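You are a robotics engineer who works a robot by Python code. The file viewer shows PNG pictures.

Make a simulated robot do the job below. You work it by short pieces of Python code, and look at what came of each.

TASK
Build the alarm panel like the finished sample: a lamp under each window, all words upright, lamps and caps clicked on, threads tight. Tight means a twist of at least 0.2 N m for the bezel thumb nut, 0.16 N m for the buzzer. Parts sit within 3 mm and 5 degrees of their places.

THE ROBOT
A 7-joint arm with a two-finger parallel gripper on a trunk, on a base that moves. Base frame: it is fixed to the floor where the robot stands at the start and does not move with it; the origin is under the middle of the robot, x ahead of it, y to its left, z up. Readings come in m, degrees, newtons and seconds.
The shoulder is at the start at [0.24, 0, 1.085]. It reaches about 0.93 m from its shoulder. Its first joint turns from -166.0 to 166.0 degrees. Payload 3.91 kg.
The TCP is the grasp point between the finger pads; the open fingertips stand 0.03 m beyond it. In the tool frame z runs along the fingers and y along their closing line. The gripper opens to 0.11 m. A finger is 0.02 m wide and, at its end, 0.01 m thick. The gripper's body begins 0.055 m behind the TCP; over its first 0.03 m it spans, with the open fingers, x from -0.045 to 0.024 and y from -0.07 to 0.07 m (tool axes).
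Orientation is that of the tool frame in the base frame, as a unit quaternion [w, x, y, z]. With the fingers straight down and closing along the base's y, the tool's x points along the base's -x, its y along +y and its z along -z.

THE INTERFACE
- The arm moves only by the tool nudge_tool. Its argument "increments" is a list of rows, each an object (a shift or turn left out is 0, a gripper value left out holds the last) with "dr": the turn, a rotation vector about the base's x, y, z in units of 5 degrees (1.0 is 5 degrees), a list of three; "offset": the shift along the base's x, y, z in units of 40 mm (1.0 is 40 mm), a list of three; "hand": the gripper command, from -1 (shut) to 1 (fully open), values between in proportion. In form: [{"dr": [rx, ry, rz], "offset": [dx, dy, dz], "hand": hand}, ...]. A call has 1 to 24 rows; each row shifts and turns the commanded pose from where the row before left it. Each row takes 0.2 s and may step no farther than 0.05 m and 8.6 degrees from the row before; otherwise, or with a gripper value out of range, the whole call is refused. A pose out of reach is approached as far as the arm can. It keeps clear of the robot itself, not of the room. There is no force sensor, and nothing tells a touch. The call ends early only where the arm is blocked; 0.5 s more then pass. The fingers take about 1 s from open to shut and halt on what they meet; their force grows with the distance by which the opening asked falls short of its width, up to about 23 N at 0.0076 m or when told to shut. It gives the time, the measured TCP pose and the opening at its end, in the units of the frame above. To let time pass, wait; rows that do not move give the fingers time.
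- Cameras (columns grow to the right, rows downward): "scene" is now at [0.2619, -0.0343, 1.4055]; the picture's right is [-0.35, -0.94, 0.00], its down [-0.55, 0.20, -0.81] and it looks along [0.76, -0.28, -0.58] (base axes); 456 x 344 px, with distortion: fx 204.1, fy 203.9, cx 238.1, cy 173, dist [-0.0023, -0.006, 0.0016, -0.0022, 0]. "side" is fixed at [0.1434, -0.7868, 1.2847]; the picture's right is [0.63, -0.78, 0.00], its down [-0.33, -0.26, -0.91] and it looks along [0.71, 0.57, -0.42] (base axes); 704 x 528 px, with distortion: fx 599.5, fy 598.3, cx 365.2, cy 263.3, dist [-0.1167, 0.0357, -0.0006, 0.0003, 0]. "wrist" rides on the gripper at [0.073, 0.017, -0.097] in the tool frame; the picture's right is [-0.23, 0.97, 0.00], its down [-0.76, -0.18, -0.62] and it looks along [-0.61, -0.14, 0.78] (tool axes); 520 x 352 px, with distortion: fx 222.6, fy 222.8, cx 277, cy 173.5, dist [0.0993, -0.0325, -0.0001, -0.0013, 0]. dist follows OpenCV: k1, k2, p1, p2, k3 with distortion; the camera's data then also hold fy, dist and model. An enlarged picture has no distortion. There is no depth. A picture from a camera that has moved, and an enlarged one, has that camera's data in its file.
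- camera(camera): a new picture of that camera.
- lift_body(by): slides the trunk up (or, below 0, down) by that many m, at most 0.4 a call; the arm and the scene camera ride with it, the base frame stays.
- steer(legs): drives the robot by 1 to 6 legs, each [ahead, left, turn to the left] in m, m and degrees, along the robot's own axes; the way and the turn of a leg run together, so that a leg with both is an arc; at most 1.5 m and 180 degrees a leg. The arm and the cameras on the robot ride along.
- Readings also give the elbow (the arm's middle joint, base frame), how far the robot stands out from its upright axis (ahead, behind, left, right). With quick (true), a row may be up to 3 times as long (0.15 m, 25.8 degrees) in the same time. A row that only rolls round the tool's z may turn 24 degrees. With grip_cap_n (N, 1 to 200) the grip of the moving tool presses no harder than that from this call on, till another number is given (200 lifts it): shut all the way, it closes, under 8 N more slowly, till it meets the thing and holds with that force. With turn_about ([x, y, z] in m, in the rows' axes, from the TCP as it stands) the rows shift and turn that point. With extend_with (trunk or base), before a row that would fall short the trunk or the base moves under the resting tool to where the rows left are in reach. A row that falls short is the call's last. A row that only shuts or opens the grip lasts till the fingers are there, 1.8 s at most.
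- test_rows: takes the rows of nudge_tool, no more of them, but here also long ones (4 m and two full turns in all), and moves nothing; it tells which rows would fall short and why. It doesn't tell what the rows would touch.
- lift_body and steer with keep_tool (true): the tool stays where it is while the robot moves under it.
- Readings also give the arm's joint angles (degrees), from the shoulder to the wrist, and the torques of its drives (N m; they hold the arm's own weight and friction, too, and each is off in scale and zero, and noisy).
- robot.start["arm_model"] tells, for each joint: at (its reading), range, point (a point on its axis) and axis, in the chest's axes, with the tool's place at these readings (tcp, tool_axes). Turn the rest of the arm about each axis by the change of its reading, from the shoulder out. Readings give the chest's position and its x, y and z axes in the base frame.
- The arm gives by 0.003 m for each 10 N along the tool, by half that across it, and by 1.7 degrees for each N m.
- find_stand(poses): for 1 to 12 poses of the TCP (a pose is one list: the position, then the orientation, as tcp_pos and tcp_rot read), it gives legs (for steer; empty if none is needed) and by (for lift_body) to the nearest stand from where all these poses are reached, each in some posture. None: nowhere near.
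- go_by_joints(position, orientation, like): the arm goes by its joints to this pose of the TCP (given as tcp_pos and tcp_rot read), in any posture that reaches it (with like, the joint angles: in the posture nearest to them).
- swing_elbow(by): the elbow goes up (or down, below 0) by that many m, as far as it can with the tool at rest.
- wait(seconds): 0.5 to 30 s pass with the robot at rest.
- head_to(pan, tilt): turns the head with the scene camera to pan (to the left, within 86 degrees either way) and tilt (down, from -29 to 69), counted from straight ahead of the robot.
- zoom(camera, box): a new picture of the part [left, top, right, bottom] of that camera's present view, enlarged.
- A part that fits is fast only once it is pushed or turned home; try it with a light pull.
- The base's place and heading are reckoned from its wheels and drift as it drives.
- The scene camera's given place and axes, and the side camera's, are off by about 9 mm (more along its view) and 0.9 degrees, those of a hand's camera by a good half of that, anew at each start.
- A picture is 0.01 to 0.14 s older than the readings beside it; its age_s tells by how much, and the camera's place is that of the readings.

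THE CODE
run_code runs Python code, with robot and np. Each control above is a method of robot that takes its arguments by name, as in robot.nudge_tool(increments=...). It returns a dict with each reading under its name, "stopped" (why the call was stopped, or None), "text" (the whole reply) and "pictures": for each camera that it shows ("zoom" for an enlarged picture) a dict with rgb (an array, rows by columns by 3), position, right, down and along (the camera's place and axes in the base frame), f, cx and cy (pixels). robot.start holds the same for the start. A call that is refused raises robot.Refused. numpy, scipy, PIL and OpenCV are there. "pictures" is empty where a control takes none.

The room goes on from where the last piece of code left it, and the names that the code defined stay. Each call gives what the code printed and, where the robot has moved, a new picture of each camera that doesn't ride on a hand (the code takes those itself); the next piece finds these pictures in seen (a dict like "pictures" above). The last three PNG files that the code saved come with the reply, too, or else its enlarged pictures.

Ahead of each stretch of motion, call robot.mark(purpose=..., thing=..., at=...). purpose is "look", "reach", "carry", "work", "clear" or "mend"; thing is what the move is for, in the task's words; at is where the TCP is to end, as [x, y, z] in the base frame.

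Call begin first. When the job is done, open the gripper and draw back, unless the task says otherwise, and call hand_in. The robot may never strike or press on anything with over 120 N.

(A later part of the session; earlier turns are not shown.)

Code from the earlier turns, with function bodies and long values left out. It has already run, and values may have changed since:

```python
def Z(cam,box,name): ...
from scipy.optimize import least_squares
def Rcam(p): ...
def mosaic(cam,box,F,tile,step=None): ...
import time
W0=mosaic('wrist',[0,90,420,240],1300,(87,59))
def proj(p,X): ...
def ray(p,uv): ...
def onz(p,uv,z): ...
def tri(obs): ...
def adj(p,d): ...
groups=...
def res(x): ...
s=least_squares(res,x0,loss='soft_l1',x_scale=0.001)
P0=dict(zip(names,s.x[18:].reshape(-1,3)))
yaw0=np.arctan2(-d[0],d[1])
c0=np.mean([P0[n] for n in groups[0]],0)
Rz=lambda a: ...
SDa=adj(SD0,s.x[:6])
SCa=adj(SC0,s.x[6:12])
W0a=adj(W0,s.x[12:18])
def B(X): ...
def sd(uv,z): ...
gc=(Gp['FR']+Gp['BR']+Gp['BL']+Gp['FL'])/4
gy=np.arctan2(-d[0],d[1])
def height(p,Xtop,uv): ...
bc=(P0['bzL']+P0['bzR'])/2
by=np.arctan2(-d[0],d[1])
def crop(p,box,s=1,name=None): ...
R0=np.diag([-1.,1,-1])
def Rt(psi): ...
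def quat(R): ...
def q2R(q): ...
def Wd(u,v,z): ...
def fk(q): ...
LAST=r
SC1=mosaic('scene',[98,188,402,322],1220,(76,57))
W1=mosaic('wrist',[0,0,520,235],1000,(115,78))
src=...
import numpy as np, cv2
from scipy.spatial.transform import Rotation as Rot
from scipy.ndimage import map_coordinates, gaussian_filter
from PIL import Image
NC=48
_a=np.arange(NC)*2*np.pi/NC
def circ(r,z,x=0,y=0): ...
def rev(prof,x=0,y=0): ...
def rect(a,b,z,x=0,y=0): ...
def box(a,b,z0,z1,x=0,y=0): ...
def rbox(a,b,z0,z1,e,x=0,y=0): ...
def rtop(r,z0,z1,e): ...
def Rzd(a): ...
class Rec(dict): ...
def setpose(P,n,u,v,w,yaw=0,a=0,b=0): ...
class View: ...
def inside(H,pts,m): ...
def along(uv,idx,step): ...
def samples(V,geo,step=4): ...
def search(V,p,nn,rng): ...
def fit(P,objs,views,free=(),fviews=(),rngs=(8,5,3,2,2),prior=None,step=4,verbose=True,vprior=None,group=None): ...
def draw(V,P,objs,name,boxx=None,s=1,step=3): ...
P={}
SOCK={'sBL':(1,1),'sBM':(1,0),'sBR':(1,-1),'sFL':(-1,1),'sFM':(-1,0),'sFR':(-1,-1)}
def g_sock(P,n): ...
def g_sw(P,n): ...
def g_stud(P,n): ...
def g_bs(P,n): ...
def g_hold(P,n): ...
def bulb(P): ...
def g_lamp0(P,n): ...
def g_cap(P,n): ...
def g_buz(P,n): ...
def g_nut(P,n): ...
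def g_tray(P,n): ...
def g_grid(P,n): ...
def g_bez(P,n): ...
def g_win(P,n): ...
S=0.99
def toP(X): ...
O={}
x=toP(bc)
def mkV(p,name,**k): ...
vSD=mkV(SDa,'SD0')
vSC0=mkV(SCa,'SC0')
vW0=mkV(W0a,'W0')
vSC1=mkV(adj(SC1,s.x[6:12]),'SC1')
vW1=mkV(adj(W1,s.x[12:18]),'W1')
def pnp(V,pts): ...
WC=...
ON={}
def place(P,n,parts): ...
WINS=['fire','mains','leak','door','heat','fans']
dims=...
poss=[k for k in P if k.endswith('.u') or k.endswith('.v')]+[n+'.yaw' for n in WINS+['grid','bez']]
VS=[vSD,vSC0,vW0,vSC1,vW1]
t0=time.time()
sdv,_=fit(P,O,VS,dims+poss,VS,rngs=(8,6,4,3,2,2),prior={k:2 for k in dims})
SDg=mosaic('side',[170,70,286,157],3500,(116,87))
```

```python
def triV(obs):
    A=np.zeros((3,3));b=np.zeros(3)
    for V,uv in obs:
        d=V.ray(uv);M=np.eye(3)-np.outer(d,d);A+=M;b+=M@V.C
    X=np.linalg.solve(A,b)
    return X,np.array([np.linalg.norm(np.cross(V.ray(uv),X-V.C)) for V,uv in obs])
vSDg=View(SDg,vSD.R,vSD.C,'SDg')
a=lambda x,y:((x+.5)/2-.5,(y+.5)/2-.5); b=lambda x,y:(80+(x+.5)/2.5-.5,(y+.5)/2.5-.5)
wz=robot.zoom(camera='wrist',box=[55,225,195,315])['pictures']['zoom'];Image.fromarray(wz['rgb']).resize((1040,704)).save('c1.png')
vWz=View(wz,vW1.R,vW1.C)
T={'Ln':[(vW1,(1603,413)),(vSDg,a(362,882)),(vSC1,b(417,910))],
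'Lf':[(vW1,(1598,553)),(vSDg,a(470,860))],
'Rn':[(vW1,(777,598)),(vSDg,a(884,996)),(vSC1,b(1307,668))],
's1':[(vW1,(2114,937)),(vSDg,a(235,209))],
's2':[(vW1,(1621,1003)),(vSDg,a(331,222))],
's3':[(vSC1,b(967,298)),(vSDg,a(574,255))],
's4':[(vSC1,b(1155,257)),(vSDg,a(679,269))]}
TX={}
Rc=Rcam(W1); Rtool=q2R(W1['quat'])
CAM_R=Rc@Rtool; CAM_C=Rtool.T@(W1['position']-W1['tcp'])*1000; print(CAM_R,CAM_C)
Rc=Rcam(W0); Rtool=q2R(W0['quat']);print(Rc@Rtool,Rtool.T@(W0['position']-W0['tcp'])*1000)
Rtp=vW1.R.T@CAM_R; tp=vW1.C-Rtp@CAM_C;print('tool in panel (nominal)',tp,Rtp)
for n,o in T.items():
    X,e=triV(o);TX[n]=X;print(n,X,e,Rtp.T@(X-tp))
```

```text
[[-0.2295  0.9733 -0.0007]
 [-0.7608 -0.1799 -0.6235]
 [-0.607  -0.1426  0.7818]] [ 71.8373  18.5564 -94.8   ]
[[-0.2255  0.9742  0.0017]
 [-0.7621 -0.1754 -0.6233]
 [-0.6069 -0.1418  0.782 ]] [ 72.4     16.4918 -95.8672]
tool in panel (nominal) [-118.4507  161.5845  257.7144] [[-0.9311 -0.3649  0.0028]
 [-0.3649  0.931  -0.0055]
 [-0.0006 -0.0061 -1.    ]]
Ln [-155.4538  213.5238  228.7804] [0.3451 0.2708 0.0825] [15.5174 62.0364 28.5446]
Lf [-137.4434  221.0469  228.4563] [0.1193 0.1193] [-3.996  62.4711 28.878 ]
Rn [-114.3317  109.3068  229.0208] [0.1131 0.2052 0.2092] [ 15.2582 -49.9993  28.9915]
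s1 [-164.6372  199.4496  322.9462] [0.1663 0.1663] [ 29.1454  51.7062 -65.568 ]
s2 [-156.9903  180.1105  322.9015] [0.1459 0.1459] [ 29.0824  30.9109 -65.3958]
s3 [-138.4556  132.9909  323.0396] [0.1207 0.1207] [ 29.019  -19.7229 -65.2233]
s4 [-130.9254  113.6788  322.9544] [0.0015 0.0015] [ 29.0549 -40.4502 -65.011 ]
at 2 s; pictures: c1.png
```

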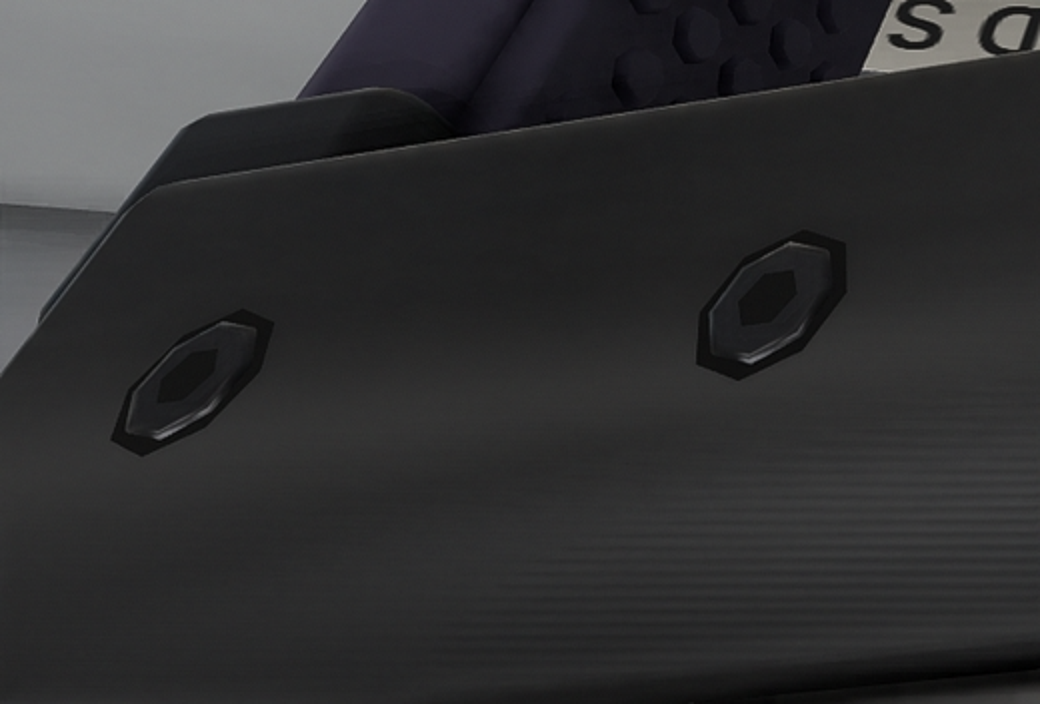

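```python
from scipy.special import comb
def Rp(psi): return Rzd(psi)@R0
org=tp+Rtp@np.array([5.75,5.8,-1.0]);Rtool=Rp(21.48)
CAM_R=vW1.R@Rtool;CAM_C=Rtool.T@(vW1.C-org);print(org,CAM_C,CAM_R)
YAW=-21.6   # panel frame's yaw in the base frame
ST=dict(p=org.copy(),R=Rtool.copy(),w=110.,hand=1.0)   # commanded pose in the panel frame (mm)
T0=np.array([0.7565,-0.0042,1.0893])-Rzd(YAW)@org/1000
def toB(p): return [float(x) for x in np.round(T0+Rzd(YAW)@np.array(p,float)/1000,4)]
def fromB(X): return Rzd(-YAW)@(np.array(X)-T0)*1000
def hv(w): return float(np.clip(2*w/110-1,-1,1))
def bez(cp,n=400):
    cp=np.array(cp,float);m=len(cp)-1;t=np.linspace(0,1,n)[:,None]
    return sum(comb(m,i)*t**i*(1-t)**(m-i)*cp[i] for i in range(m+1))
def rounded(pts,rad,n=40):
    pts=[np.array(p,float) for p in pts];out=[pts[0]]
    for i in range(1,len(pts)-1):
        a,b,c=pts[i-1:i+2];r=rad[i-1] if hasattr(rad,'__len__') else rad
        ra,rb=(r if hasattr(r,'__len__') else (r,r))
        la,lb=np.linalg.norm(b-a),np.linalg.norm(c-b)
        ra=min(ra,la*(1 if i==1 else .5));rb=min(rb,lb*(1 if i==len(pts)-2 else .5))
        out+=list(bez([b+(a-b)*ra/la,b,b+(c-b)*rb/lb],n))
    return np.array(out+[pts[-1]])
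def sstep(x): x=np.clip(x,0,1);return x*x*(3-2*x)
def plan(path,psi=None,w=None,vmax=44,acc=14,v0=8,v1=6,rot=(0.1,0.9),wr=(0.1,0.8),Rend=None,dmax=8.0):
    """poses along a dense path; speed ramps up and down; turn and fingers change on the way"""
    path=np.array(path,float);L=np.concatenate([[0],np.cumsum(np.linalg.norm(np.diff(path,axis=0),axis=1))]);tot=max(L[-1],1e-6)
    R1=ST['R'];psi0=ST.get('psi',21.48)
    dpsi=0 if psi is None else psi-psi0
    Rres=Rot.identity() if Rend is None else Rot.from_matrix(Rend@(Rzd(dpsi)@R1).T)
    s=np.linspace(0,tot,1500);fr=sstep((s/tot-rot[0])/(rot[1]-rot[0]))
    v=np.minimum(vmax,np.minimum(np.sqrt(v0**2+2*acc*s),np.sqrt(v1**2+2*acc*0.7*(tot-s))))
    v=np.minimum(v,dmax/np.maximum(np.abs(np.gradient(fr,s))*(abs(dpsi)+np.degrees(Rres.magnitude())),1e-9))
    t=np.concatenate([[0],np.cumsum(np.diff(s)/(0.5*(v[1:]+v[:-1])))]);N=max(1,int(np.ceil(t[-1])))
    sk=np.interp(np.arange(1,N+1)*t[-1]/N,t,s);out=[]
    for x in sk:
        p=np.array([np.interp(x,L,path[:,i]) for i in range(3)]);f=np.interp(x,s,fr)
        ww=None if w is None else ST['w']+(w-ST['w'])*sstep((x/tot-wr[0])/(wr[1]-wr[0]))
        out.append((p,Rot.from_rotvec(Rres.as_rotvec()*f).as_matrix()@Rzd(dpsi*f)@R1,ww,psi0+dpsi*f))
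    return out
def rows_of(poses):
    p,R=ST['p'],ST['R'];rows=[];B=Rzd(YAW)
    for q,Rq,w,_ in poses:
        row={'offset':[float(x) for x in B@(q-p)/40],'dr':[float(x) for x in np.degrees(B@Rot.from_matrix(Rq@R.T).as_rotvec())/5]}
        if w is not None: row['hand']=hv(w)
        rows.append(row);p,R=q,Rq
    return rows
LOG=[]
def run(poses,show=True,**kw):
    global LAST
    k=int(np.ceil(len(poses)/24));n=int(np.ceil(len(poses)/k))
    for i in range(0,len(poses),n):
        ch=poses[i:i+n];r=robot.nudge_tool(increments=rows_of(ch),**kw);LAST=r
        ST['p'],ST['R'],ST['psi']=ch[-1][0].copy(),ch[-1][1].copy(),ch[-1][3]
        ws=[c[2] for c in ch if c[2] is not None]
        if ws: ST['w']=ws[-1]
        if r['stopped']: print('STOPPED',r['stopped'],r['text']);raise RuntimeError('stopped')
    if show: print('rows',len(poses),'t',r['clock'],'cmd',np.round(ST['p'],2),round(ST['psi'],2),'read-cmd',np.round(fromB(r['tcp_pos'])-ST['p'],1),'grip',r['grip_width'],'q',r['joint angles'],'tq',r['joint torques'])
    return r
def hold(w=None,p=None): return (ST['p'].copy() if p is None else np.array(p,float),ST['R'].copy(),w,ST['psi'])
ST['psi']=21.48
tgt=np.array([-70,-250,56.])
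path=bez([ST['p'],ST['p']+[10,-150,-30],tgt+[0,40,120],tgt])
ps=plan(path,psi=0,w=32)
print(len(ps));print(robot.test_rows(increments=rows_of(ps))['text'])
```

```text
[-125.9233  164.8919  258.6753] [ 66.1263  13.4228 -93.6794] [[-0.2309  0.973   0.0051]
 [-0.7602 -0.1771 -0.6251]
 [-0.6073 -0.1482  0.7805]]
14
every row is in reach
at 2 s; pictures: scene, side
```

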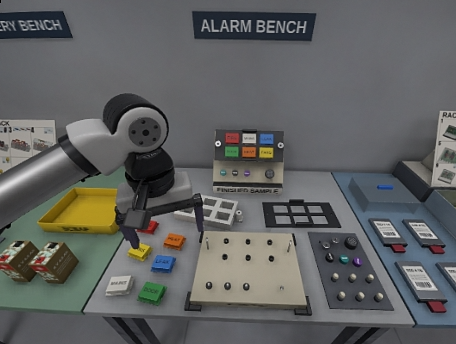

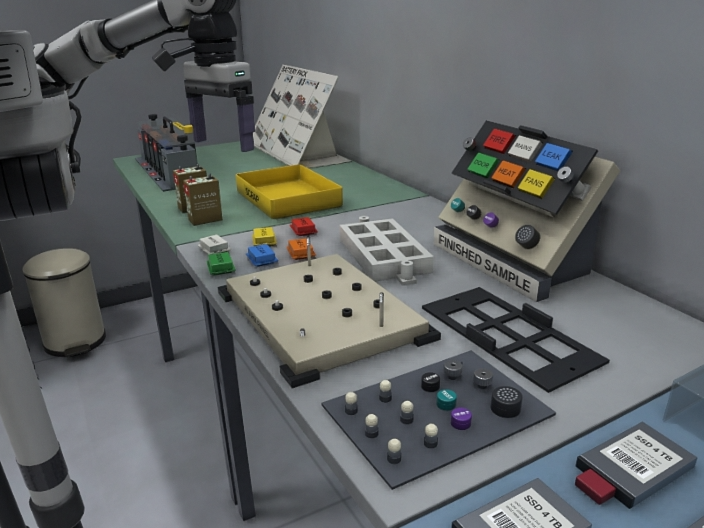

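```python
robot.mark(purpose='reach',thing='lamp',at=toB([-70,-250,17]))
r=run(ps)
def grip_hulls(w,full=False):
    H=[]
    for sg in(1,-1):
        H.append(box(11.3,6.2,3,31,0,sg*(w/2+5.3)));H.append(box(12,8.5,-45,7,0,sg*(w/2+7.6)));H.append(box(15,10,-57,-42,0,sg*(w/2+8)))
    H.append(box(24.5,60,-80,-54))
    if full: H+= [box(38,62,-125,-76,-10,0),box(50,50,-300,-120),box(26,26,-135,-80,80,15)]
    return H
def maskgrip(V,p,R,w,full=False,m=3):
    mk=np.zeros(V.mask.shape,np.uint8)
    for X in grip_hulls(w,full):
        uv=np.clip(V.proj(X@R.T+p),-2e4,2e4);cv2.fillConvexPoly(mk,cv2.convexHull(uv.astype(np.int32)),1)
    mk=cv2.dilate(mk,np.ones((2*m+1,2*m+1),np.uint8));V.mask[mk>0]=0
def toolof(V):
    R=V.R.T@CAM_R;return V.C-R@CAM_C,R
def angs(R,Rref):
    return np.degrees(Rot.from_matrix(R@Rref.T).as_rotvec())
SHOTS=[];BIAS=dict(p=np.zeros(3),r=np.zeros(3))
def wshot(skip=(),boxx=(20,0,500,232),tile=(173,117),F=660,rngs=(14,9,5,3,2,2),name='w.png',guess=None,show=True):
    m=mosaic('wrist',list(boxx),F,tile)
    p=(ST['p']+BIAS['p']) if guess is None else guess;R=Rot.from_rotvec(np.radians(BIAS['r'])).as_matrix()@ST['R']
    V=View(m,CAM_R@R.T,p+R@CAM_C,'w%d'%len(SHOTS));V.skip=set(skip);V.gw=LAST['grip_width']*1000
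    V.mask0=V.mask.copy();maskgrip(V,p,R,V.gw)
    _,sv=fit(P,O,[V],[],[V],rngs=rngs,vprior=(3,0.5),verbose=show)
    p,R=toolof(V);V.p,V.Rt=p,R;V.cmd=(ST['p'].copy(),ST['R'].copy());V.read=LAST;SHOTS.append(V)
    if show: print('tool',np.round(p,2),'-cmd',np.round(p-ST['p'],2),'ang',np.round(angs(R,ST['R']),2),'sd',np.round(sv[0],2))
    if name: draw(V,P,{n:g for n,g in O.items() if n not in V.skip},name)
    return V
def fixedshot(cam,V0,X,size,name=None,F=None):
    """6x zoom of a fixed camera about panel point X"""
    base=seen[cam] if cam in seen else robot.start['pictures'][cam]
    c=V0.R@(np.array(X,float)-V0.C);x,y=c[:2]/c[2];k1,k2,p1,p2,_=base['dist'];r2=x*x+y*y;g=1+k1*r2+k2*r2*r2
    px,py=base['cx']+base['f']*x*g,base['cy']+base['fy']*y*g
    H,W=base['rgb'].shape[:2];tw,th=((116,87) if cam=='side' else (76,57));bw,bh=int(tw*size),int(th*size)
    l=int(np.clip(px-bw/2,0,W-bw));t=int(np.clip(py-bh/2,0,H-bh))
    m=mosaic(cam,[l,t,l+bw,t+bh],F or (3500 if cam=='side' else 1220),(tw,th))
    V=View(m,V0.R,V0.C,cam)
    if name: Image.fromarray(V.rgb).save(name)
    return V
V=wshot()
Vs=fixedshot('side',vSD,ST['p']-[0,0,30],1,'s.png')
```

```text
rows 14 t 5.2 cmd [ -70. -250.   56.] 0.0 read-cmd [ 2.4  0.7 -2.4] grip 0.0322 q [6.8, 99.2, 95.9, 111.6, 83.6, 81.4, 84.2] tq [0.79, 14.18, -8.39, -0.52, 0.17, -0.09, 0.01]
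  w0 n 644 med 0.19 in 0.88
tool [ -67.86 -248.51   54.91] -cmd [ 2.14  1.49 -1.09] ang [ 0.13 -0.06 -0.11] sd [0.15 0.14 0.14 0.05 0.04 0.03]
at 5 s; pictures: scene, side, w.png, s.png
```

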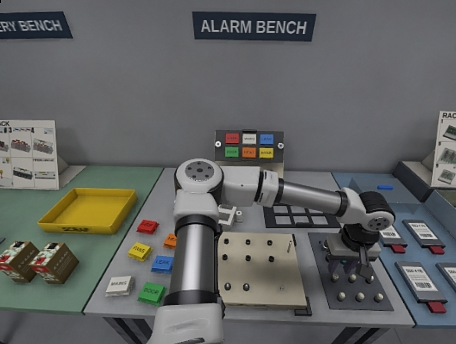

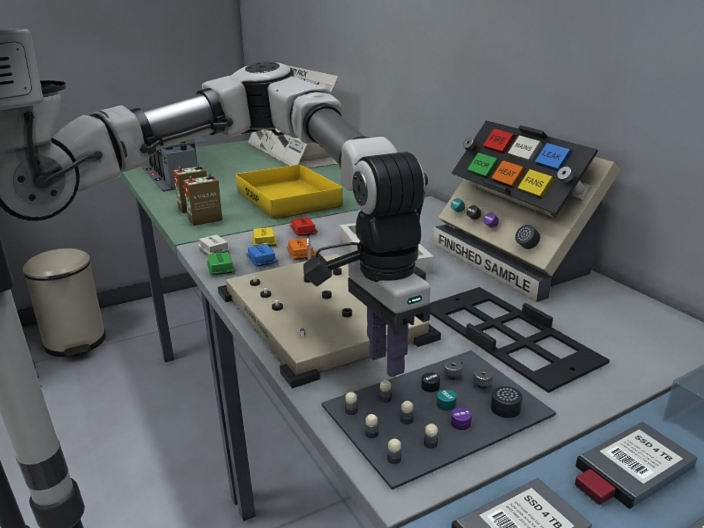

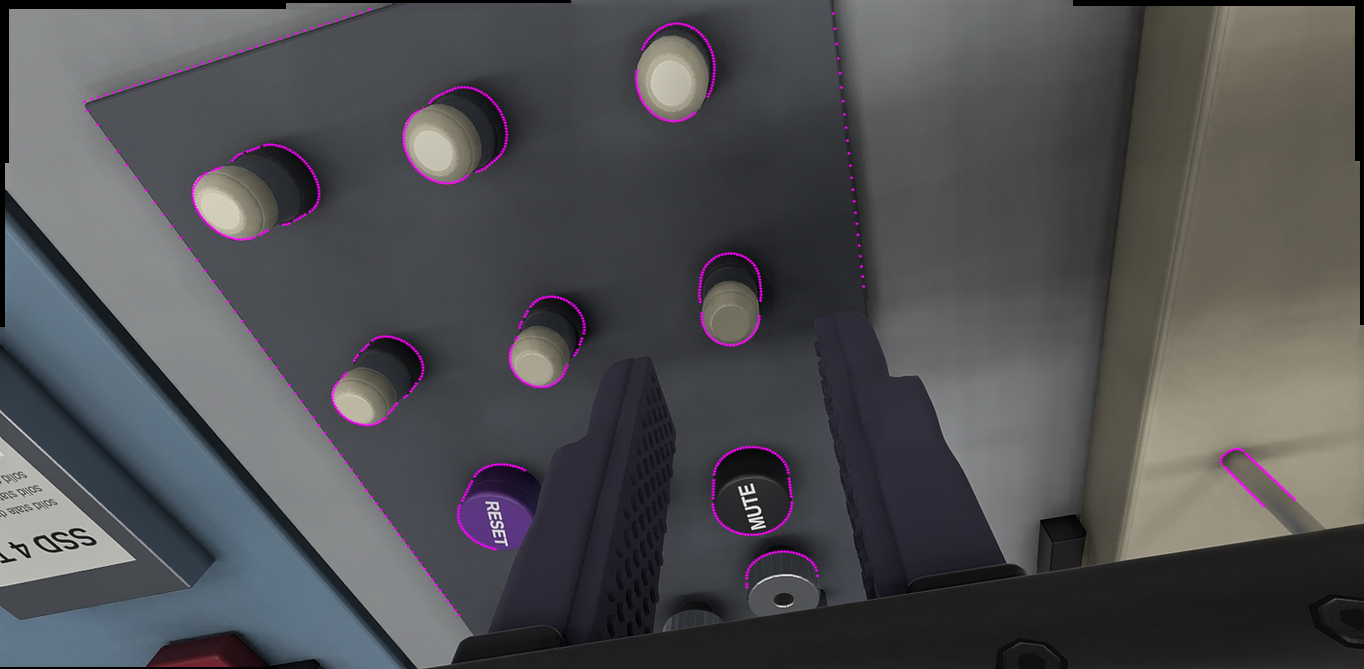

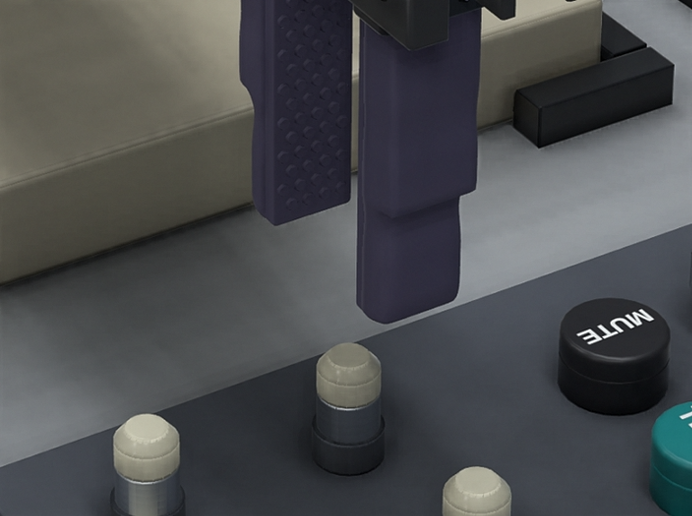

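```python
def padlines(V,p,R,w,name,boxx=None,s=2):
    im=Image.fromarray(V.rgb);x0=y0=0
    if boxx: im=im.crop(boxx);x0,y0=boxx[:2]
    im=np.array(im.resize((int(im.width*s),int(im.height*s)),Image.BICUBIC))
    for sg in(1,-1):
        X=np.array([[10,sg*w/2,-10],[10,sg*w/2,30],[-10,sg*w/2,30],[-10,sg*w/2,-10]])@R.T+p
        uv=(V.proj(X)-[x0,y0]+.5)*s-.5
        cv2.polylines(im,[np.round(uv*8).astype(np.int32)],False,(0,255,0),1,cv2.LINE_AA,3)
    Image.fromarray(im).save(name)
padlines(Vs,V.p,V.Rt,V.gw,'c1.png',(200,60,520,400),3)
padlines(V,V.p,V.Rt,V.gw,'c2.png',(520,230,1000,600),2.5)
```

```text
at 5 s; pictures: c1.png, c2.png
```

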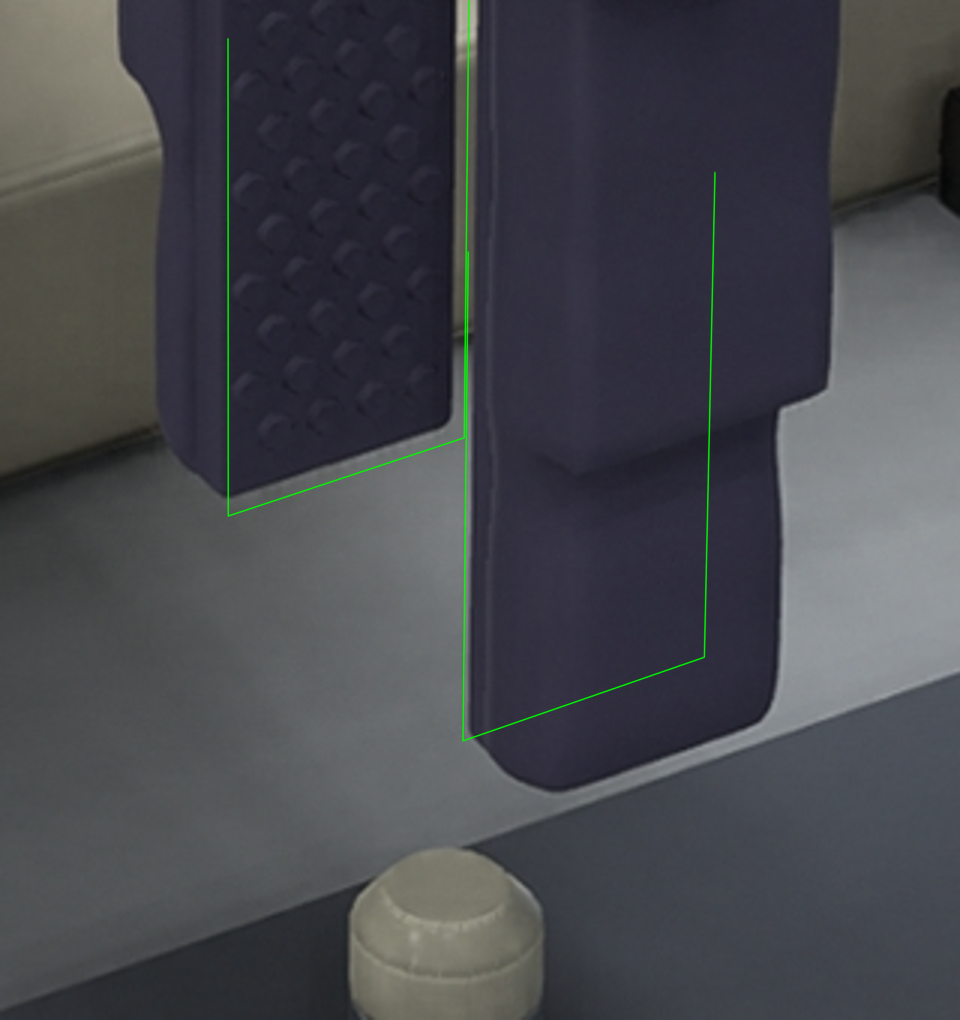

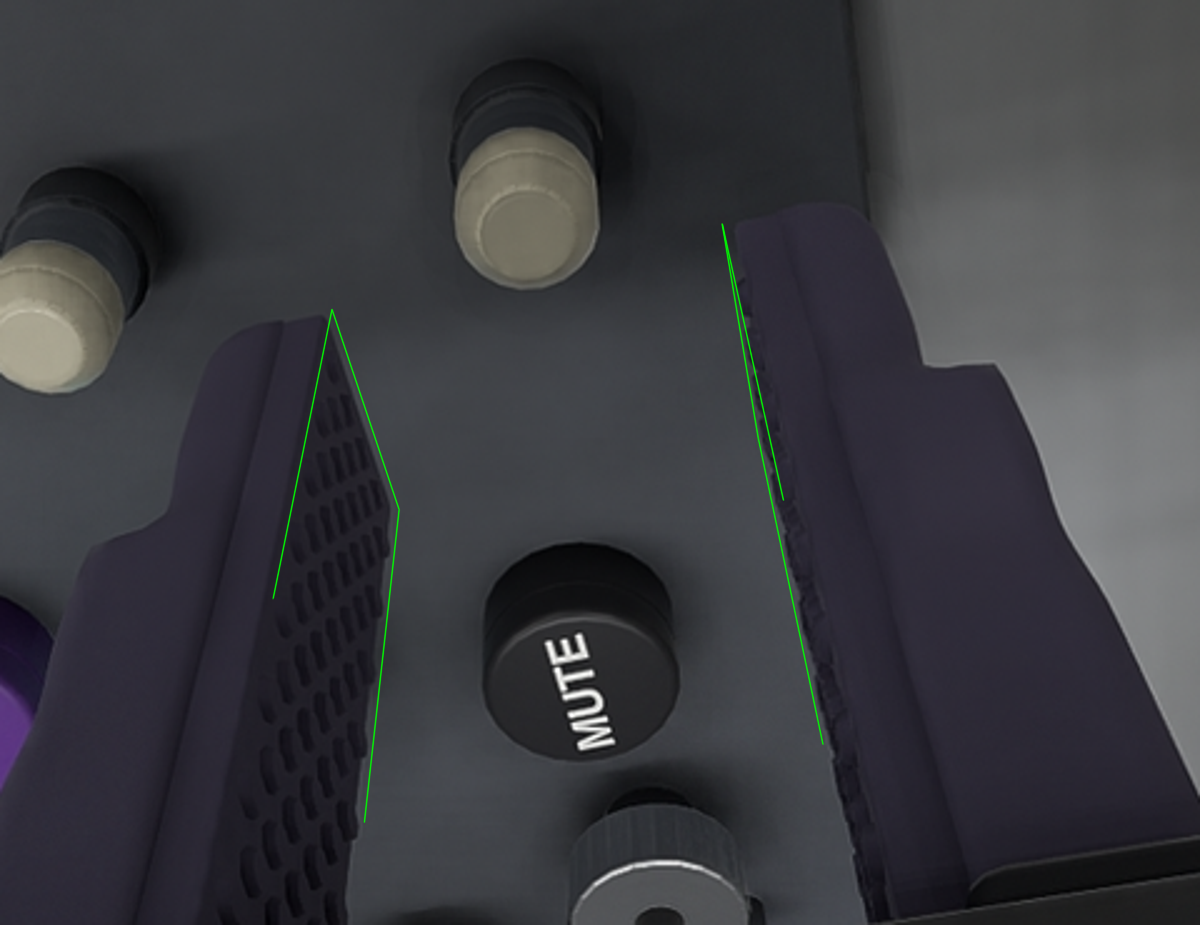

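```python
def setbias(V): BIAS['p']=V.p-V.cmd[0];BIAS['r']=angs(V.Rt,V.cmd[1])
setbias(V)
def down_path(tgt):
    p=ST['p'];tgt=np.array(tgt,float);d=tgt-p
    return bez([p,[tgt[0],tgt[1],p[2]+d[2]*0.3],[tgt[0],tgt[1],p[2]+d[2]*0.5],tgt])
tgt=np.array([-70,-250.2,17.])-BIAS['p']
ps=plan(down_path(tgt),w=24,vmax=16,acc=8,v1=4)
ps.append((ps[-1][0],ps[-1][1],0,ps[-1][3]))
r=run(ps)
V=wshot(skip=['L4']);Vs=fixedshot('side',vSD,ST['p']-[0,0,20],1,'s.png')
```

```text
rows 5 t 6.7 cmd [ -72.14 -251.69   18.09] 0.0 read-cmd [ 1.8 -1.2 -1.3] grip 0.0129 q [7.7, 96.6, 99.7, 111.5, 87.4, 78.7, 83.1] tq [1.2, 14.95, -8.57, -0.17, 0.06, 0.0, 0.05]
  w1 n 570 med 0.22 in 0.83
tool [ -70.81 -250.52   17.05] -cmd [ 1.33  1.18 -1.04] ang [ 0.01 -0.02 -0.12] sd [0.13 0.11 0.12 0.05 0.04 0.04]
at 7 s; pictures: scene, side, w.png, s.png
```

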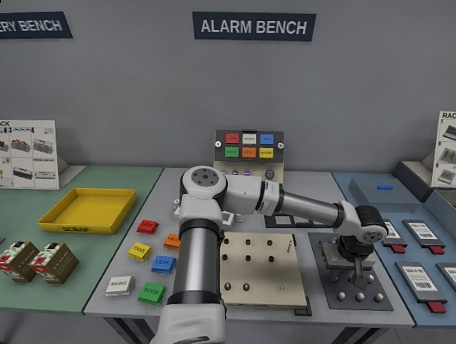

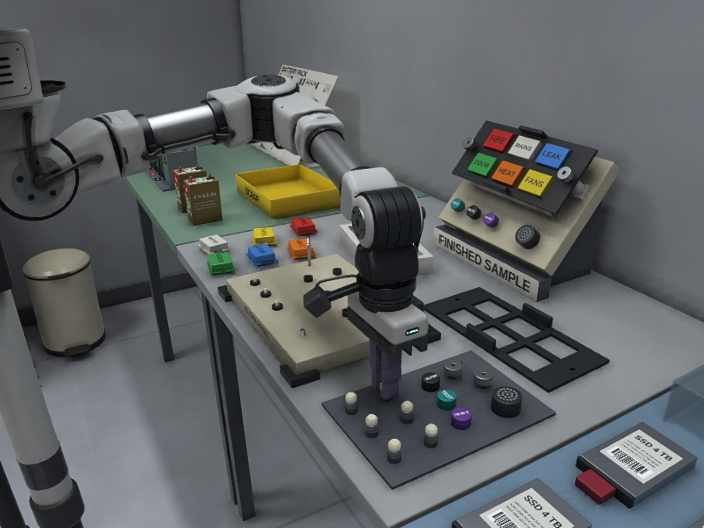

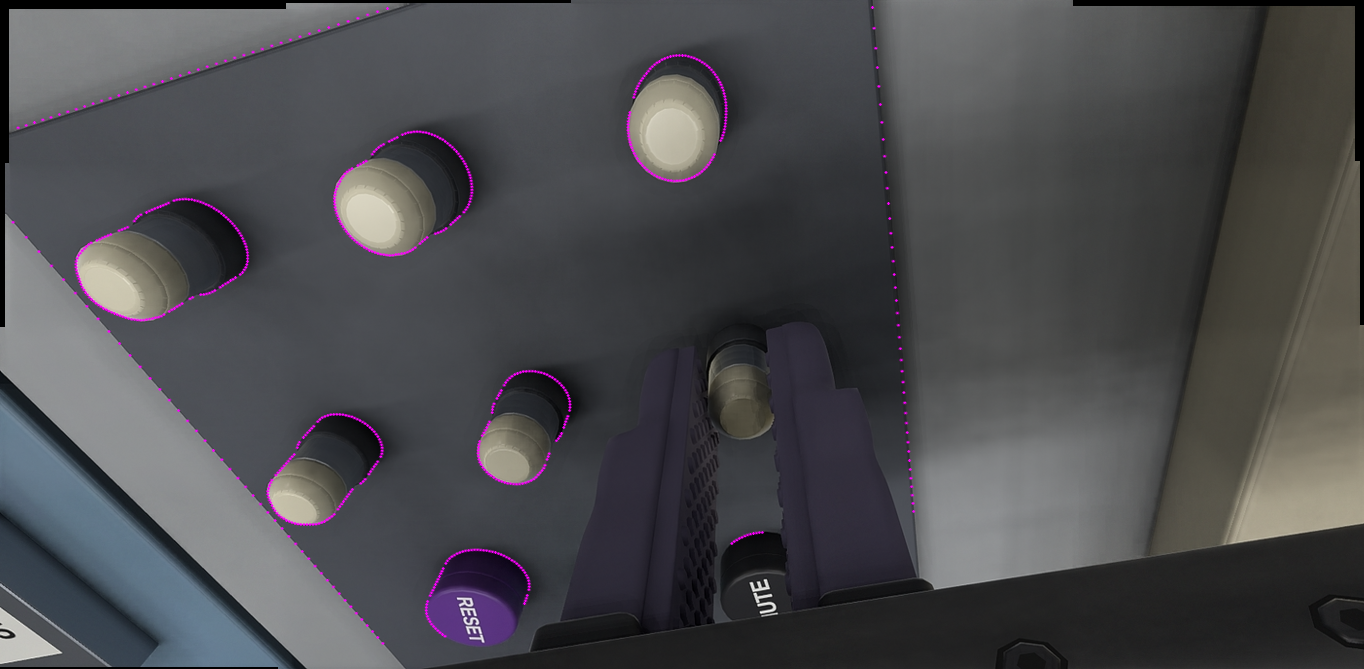

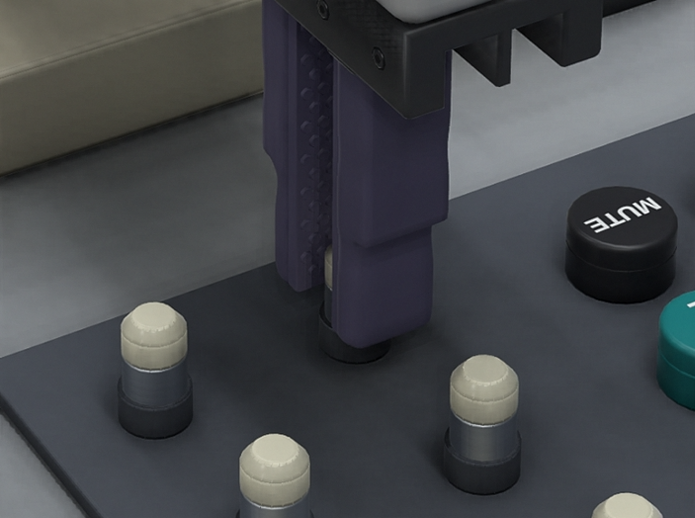

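```python
Vg=V;setbias(V)
def arc(tgt,top,up=25,dn=20,rad=140):
    p=ST['p'].copy();tgt=np.array(tgt,float)
    return rounded([p,[p[0],p[1],top],[tgt[0],tgt[1],top],tgt],[(max(top-p[2]-up,1),rad),(rad,max(top-tgt[2]-dn,1))])
OFF=np.array([-70,-250,-17])-Vg.p;print(OFF)
seat=np.array([28,70,8.])-OFF
robot.mark(purpose='carry',thing='lamp',at=toB(seat))
ps=plan(arc(seat+[0,0,12]-BIAS['p']*[0.5,0.5,1],115,up=18,dn=8),v0=6,v1=5)
r=run(ps)
O['L4']=g_hold
V=wshot();Vs=fixedshot('side',vSD,ST['p']-[0,0,35],1,'s.png')
```

```text
[  0.8091   0.5158 -34.0514]
rows 13 t 9.8 cmd [26.52 68.9  55.09] 0.0 read-cmd [ 1.   0.4 -0.2] grip 0.0128 q [-37.9, 96.5, 93.7, 114.7, 85.8, 84.1, 125.1] tq [1.08, 13.95, -8.44, -0.1, 0.16, -0.11, 0.01]
  w2 n 671 med 0.13 in 0.96
tool [27.67 69.9  55.05] -cmd [ 1.15  1.01 -0.04] ang [ 0.2  -0.06 -0.11] sd [0.08 0.06 0.05 0.03 0.02 0.01]
at 10 s; pictures: scene, side, w.png, s.png
```

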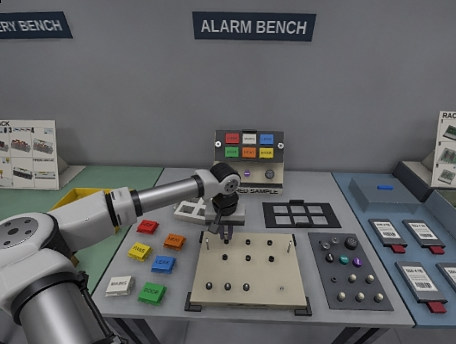

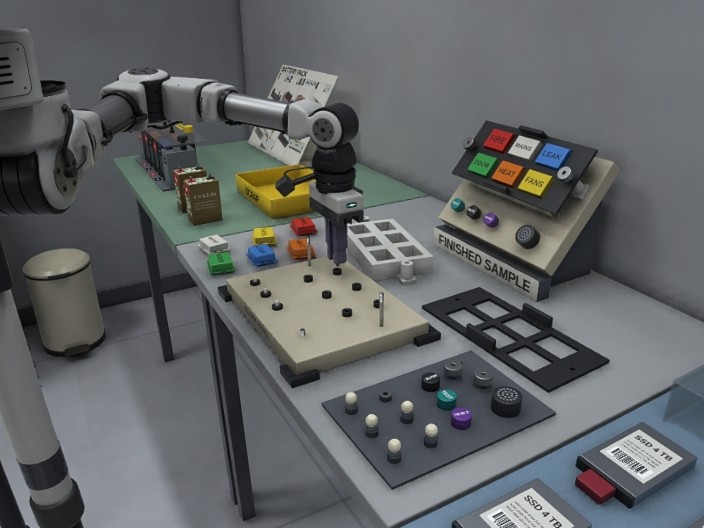

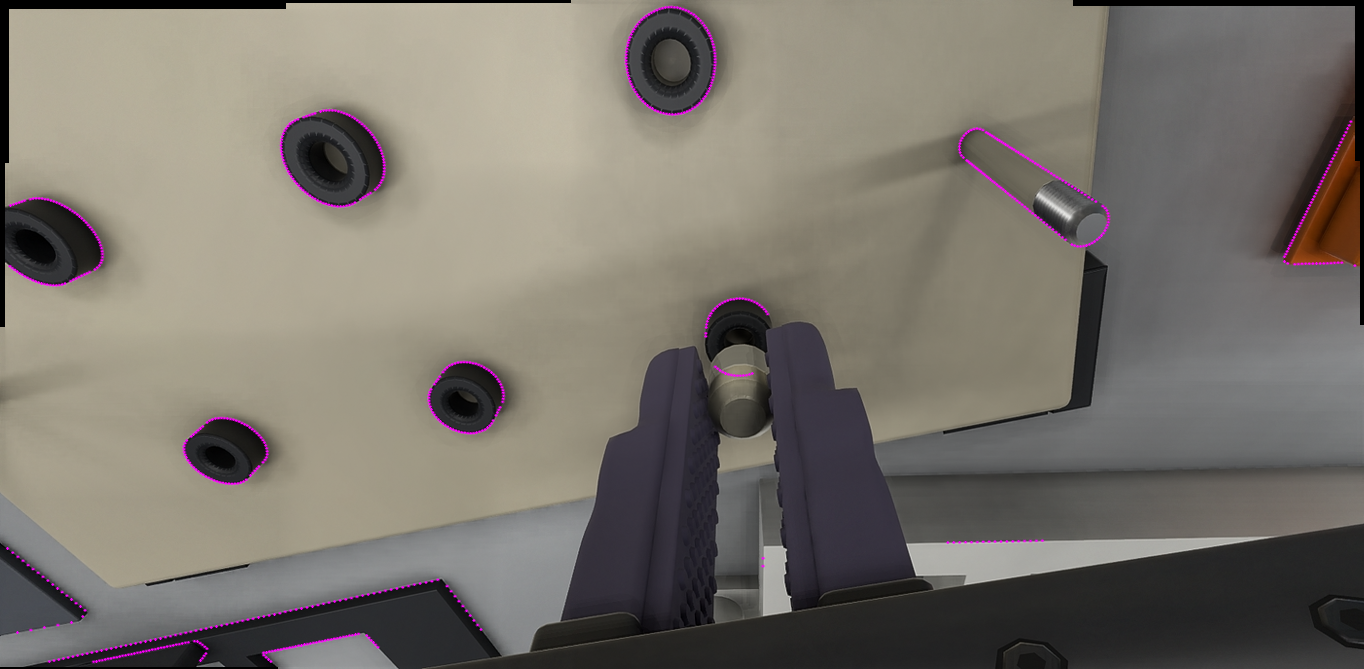

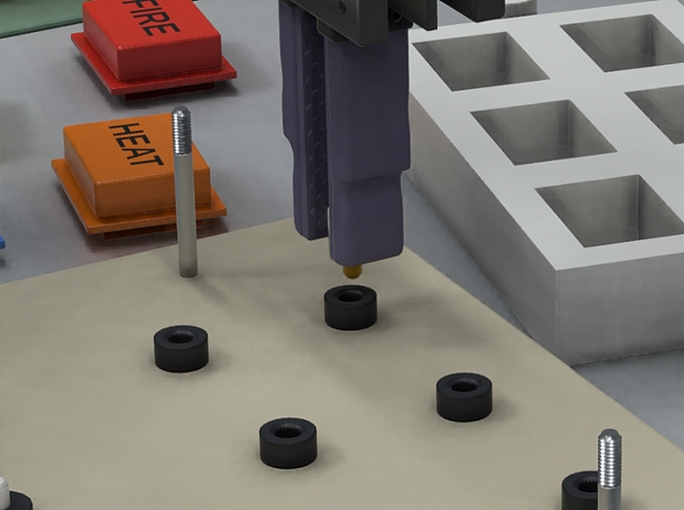

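```python
def bulb(P): return [(P['lr'],P['lh']-10),(P['lr'],P['lh']-P['le']-1.5),(P['lm'],P['lh']-1.6),(P['ltr'],P['lh'])]
P['lm']=6.0;P['lpr']=3;P['lpl']=7.5
Otmp=dict(O);Otmp['L4']=g_lamp0
sdv,_=fit(P,Otmp,[SHOTS[0],SHOTS[1],vSD,vW0,vSC1],['lm','lh','le','ltr','lr'],[SHOTS[0],SHOTS[1]],rngs=(3,2,2),prior={k:1 for k in ['lm','lh','le','ltr','lr']});print({k:round(P[k],2) for k in sdv})
for Vx in SHOTS[:2]: Vx.p,Vx.Rt=toolof(Vx);print(Vx.p)
def g_lamp(P,n): return place(P,n,[('hull',rev([(P['lpr']-1,-P['lpl']),(P['lpr'],-P['lpl']+1.3),(P['lpr'],0)])),('hull',rev([(P['lr'],0)]+[(r,h-8) for r,h in bulb(P)]))])
Vg=SHOTS[1];OFFt=Vg.Rt.T@(np.array([-70,-250,-17])-Vg.p);x=V.p+V.Rt@OFFt;print('predicted',x)
setpose(P,'lamp',*x)
Vc=fixedshot('scene',vSC1,x,1)
for Vx in(Vs,Vc): maskgrip(Vx,V.p,V.Rt,V.gw,True,m=0)
sdv,_=fit(P,{'lamp':g_lamp},[V,Vs,Vc],['lamp.u','lamp.v','lamp.w','lpl','lpr'],[],rngs=(4,3,2,2),prior={'lpl':1,'lpr':0.3},step=2);print({k:(round(P[k],2),round(sdv[k],2)) for k in sdv})
def around(Vx,X,h):
    c=Vx.proj(X)[0];return (c[0]-h,c[1]-h,c[0]+h,c[1]+h)
def sheet(views,objs,X,mm,name='m.png',px=520):
    ims=[]
    for Vx in views:
        h=int(mm*Vx.f/((np.array(X)-Vx.C)@Vx.R[2]));im=draw(Vx,P,objs,None,around(Vx,X,h),px/(2*h),step=3)
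        ims.append(cv2.resize(im,(px,px)))
    Image.fromarray(np.concatenate(ims,1)).save(name)
sheet([V,Vs,Vc],{'lamp':g_lamp,'sBL':g_sock},x,25)
```

```text
w0 n 647 med 0.12 in 0.91
  w1 n 574 med 0.17 in 0.90
  SD0 n 506 med 0.14 in 0.99
  W0 n 332 med 0.09 in 0.98
  SC1 n 228 med 0.09 in 1.00
{'lm': np.float64(6.03), 'lh': np.float64(25.89), 'le': np.float64(1.38), 'ltr': np.float64(4.67), 'lr': np.float64(6.96)}
[ -67.8382 -248.6077   54.9584]
[ -70.8097 -250.5586   17.1448]
predicted [28.5044 70.5391 20.912 ]
  w2 n 37 med 0.32 in 0.62
  side n 10 med 0.25 in 0.90
{'lamp.u': (np.float64(28.83), np.float64(0.28)), 'lamp.v': (np.float64(70.14), np.float64(0.18)), 'lamp.w': (np.float64(20.17), np.float64(0.58)), 'lpl': (np.float64(6.2), np.float64(0.62)), 'lpr': (np.float64(2.96), np.float64(0.28))}
at 10 s; pictures: m.png
```

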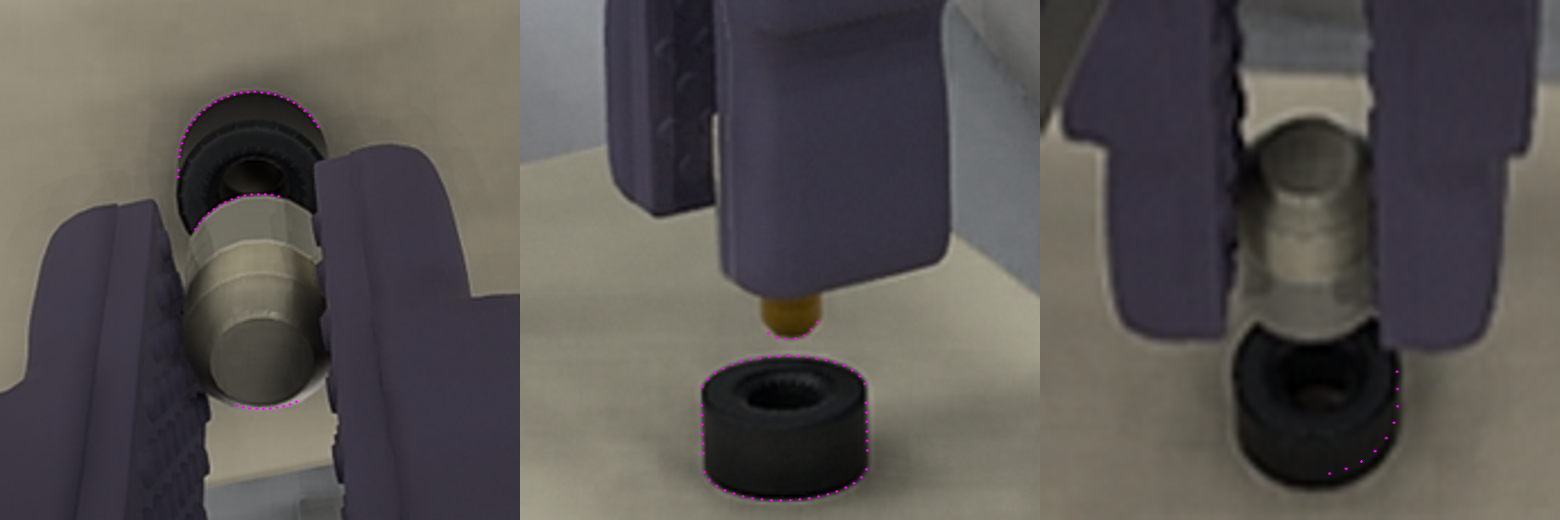

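```python
setbias(V)
robot.mark(purpose='work',thing='lamp',at=toB(seat))
tgt=ST['p']+[28-28.6,70-70.3,8-20.9-3]
ps=plan(down_path(tgt),vmax=5,acc=4,v0=3,v1=2)
r=run(ps)
V=wshot(skip=['sBL'],name=None);Vs=fixedshot('side',vSD,ST['p']-[0,0,35],1);Vc=fixedshot('scene',vSC1,[28,70,15],1)
def lampfit(V,others,x):
    setpose(P,'lamp',*x)
    for Vx in others: maskgrip(Vx,V.p,V.Rt,V.gw+2,False,m=0)
    sdv,_=fit(P,{'lamp':g_lamp},[V]+others,['lamp.w'],[],rngs=(4,3,2,2),step=2,verbose=False);print({k:(round(P[k],2),round(sdv[k],2)) for k in sdv})
print('by tool',V.p+V.Rt@OFFt)
lampfit(V,[Vc],[28,70,max(8,(V.p+V.Rt@OFFt)[2])])
sheet([V,Vs,Vc],{'lamp':g_lamp,'sBL':g_sock},[28,70,12],25)
```

```text
rows 4 t 10.7 cmd [25.92 68.6  39.19] 0.0 read-cmd [ 1.9 -0.2  2.7] grip 0.0128 q [-37.7, 95.6, 95.2, 114.7, 87.3, 83.1, 124.9] tq [1.61, 11.56, -5.46, -0.41, 0.27, -0.44, 0.1]
  w3 n 513 med 0.20 in 0.96
tool [27.07 69.69 42.13] -cmd [1.15 1.1  2.94] ang [ 0.25 -0.17 -0.11] sd [0.09 0.06 0.06 0.04 0.02 0.02]
by tool [27.9717 70.36    7.9859]
{'lamp.w': (np.float64(7.27), np.float64(0.15))}
at 11 s; pictures: scene, side, m.png
```

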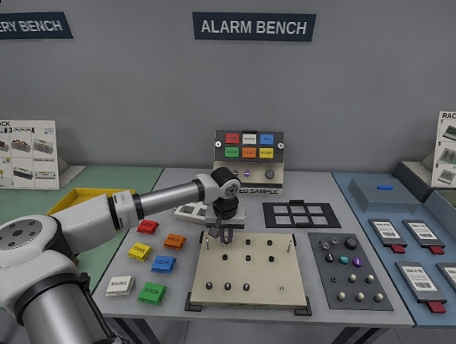

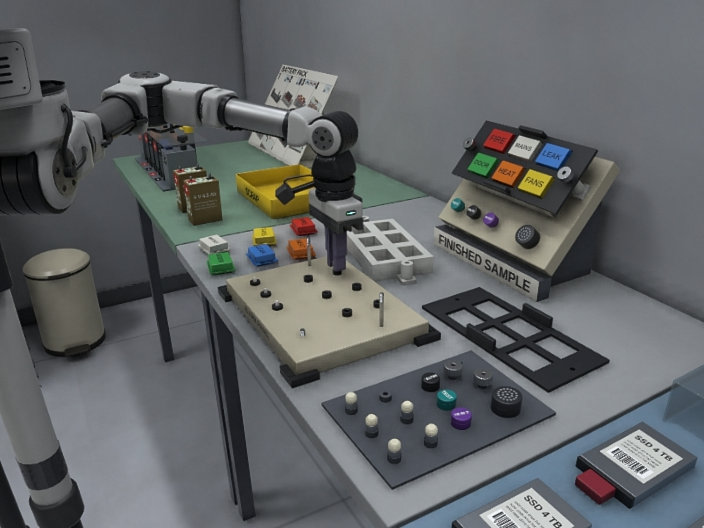

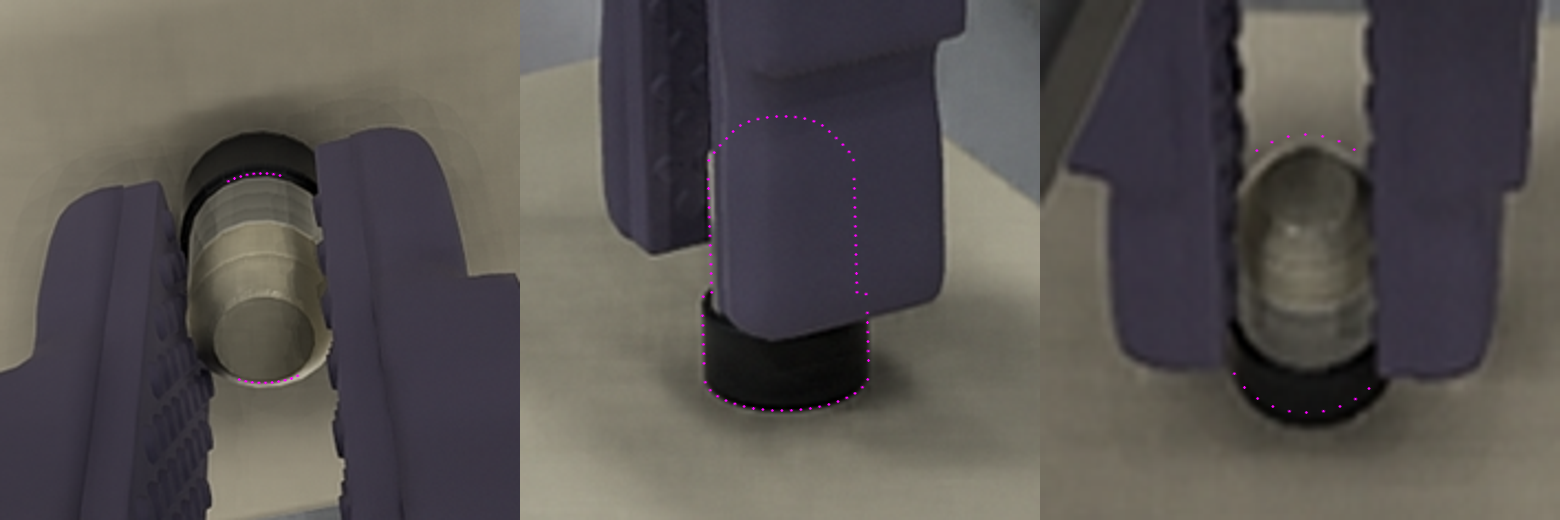

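```python
r=run([hold(p=ST['p']+[0,0,2.2]),hold(p=ST['p']+[0,0,4.2])])
V=wshot(skip=['sBL'],name=None)
print('by tool',V.p+V.Rt@OFFt)
Vs=fixedshot('side',vSD,ST['p']-[0,0,35],1)
setpose(P,'lamp',28,70,8)
sheet([V,Vs],{'lamp':g_lamp,'sBL':g_sock},[28,70,12],20,px=640)
```

```text
rows 2 t 11.3 cmd [25.92 68.6  43.39] 0.0 read-cmd [ 1.9 -0.2 -1.5] grip 0.0128 q [-37.8, 95.7, 95.1, 114.9, 87.3, 83.0, 124.8] tq [0.76, 13.45, -8.36, 0.69, -0.35, 0.36, 0.09]
  w4 n 513 med 0.20 in 0.97
tool [27.02 69.68 42.13] -cmd [ 1.1   1.08 -1.26] ang [ 0.28 -0.26 -0.1 ] sd [0.09 0.06 0.06 0.04 0.02 0.02]
by tool [27.9717 70.3626  7.9918]
at 11 s; pictures: scene, side, m.png
```

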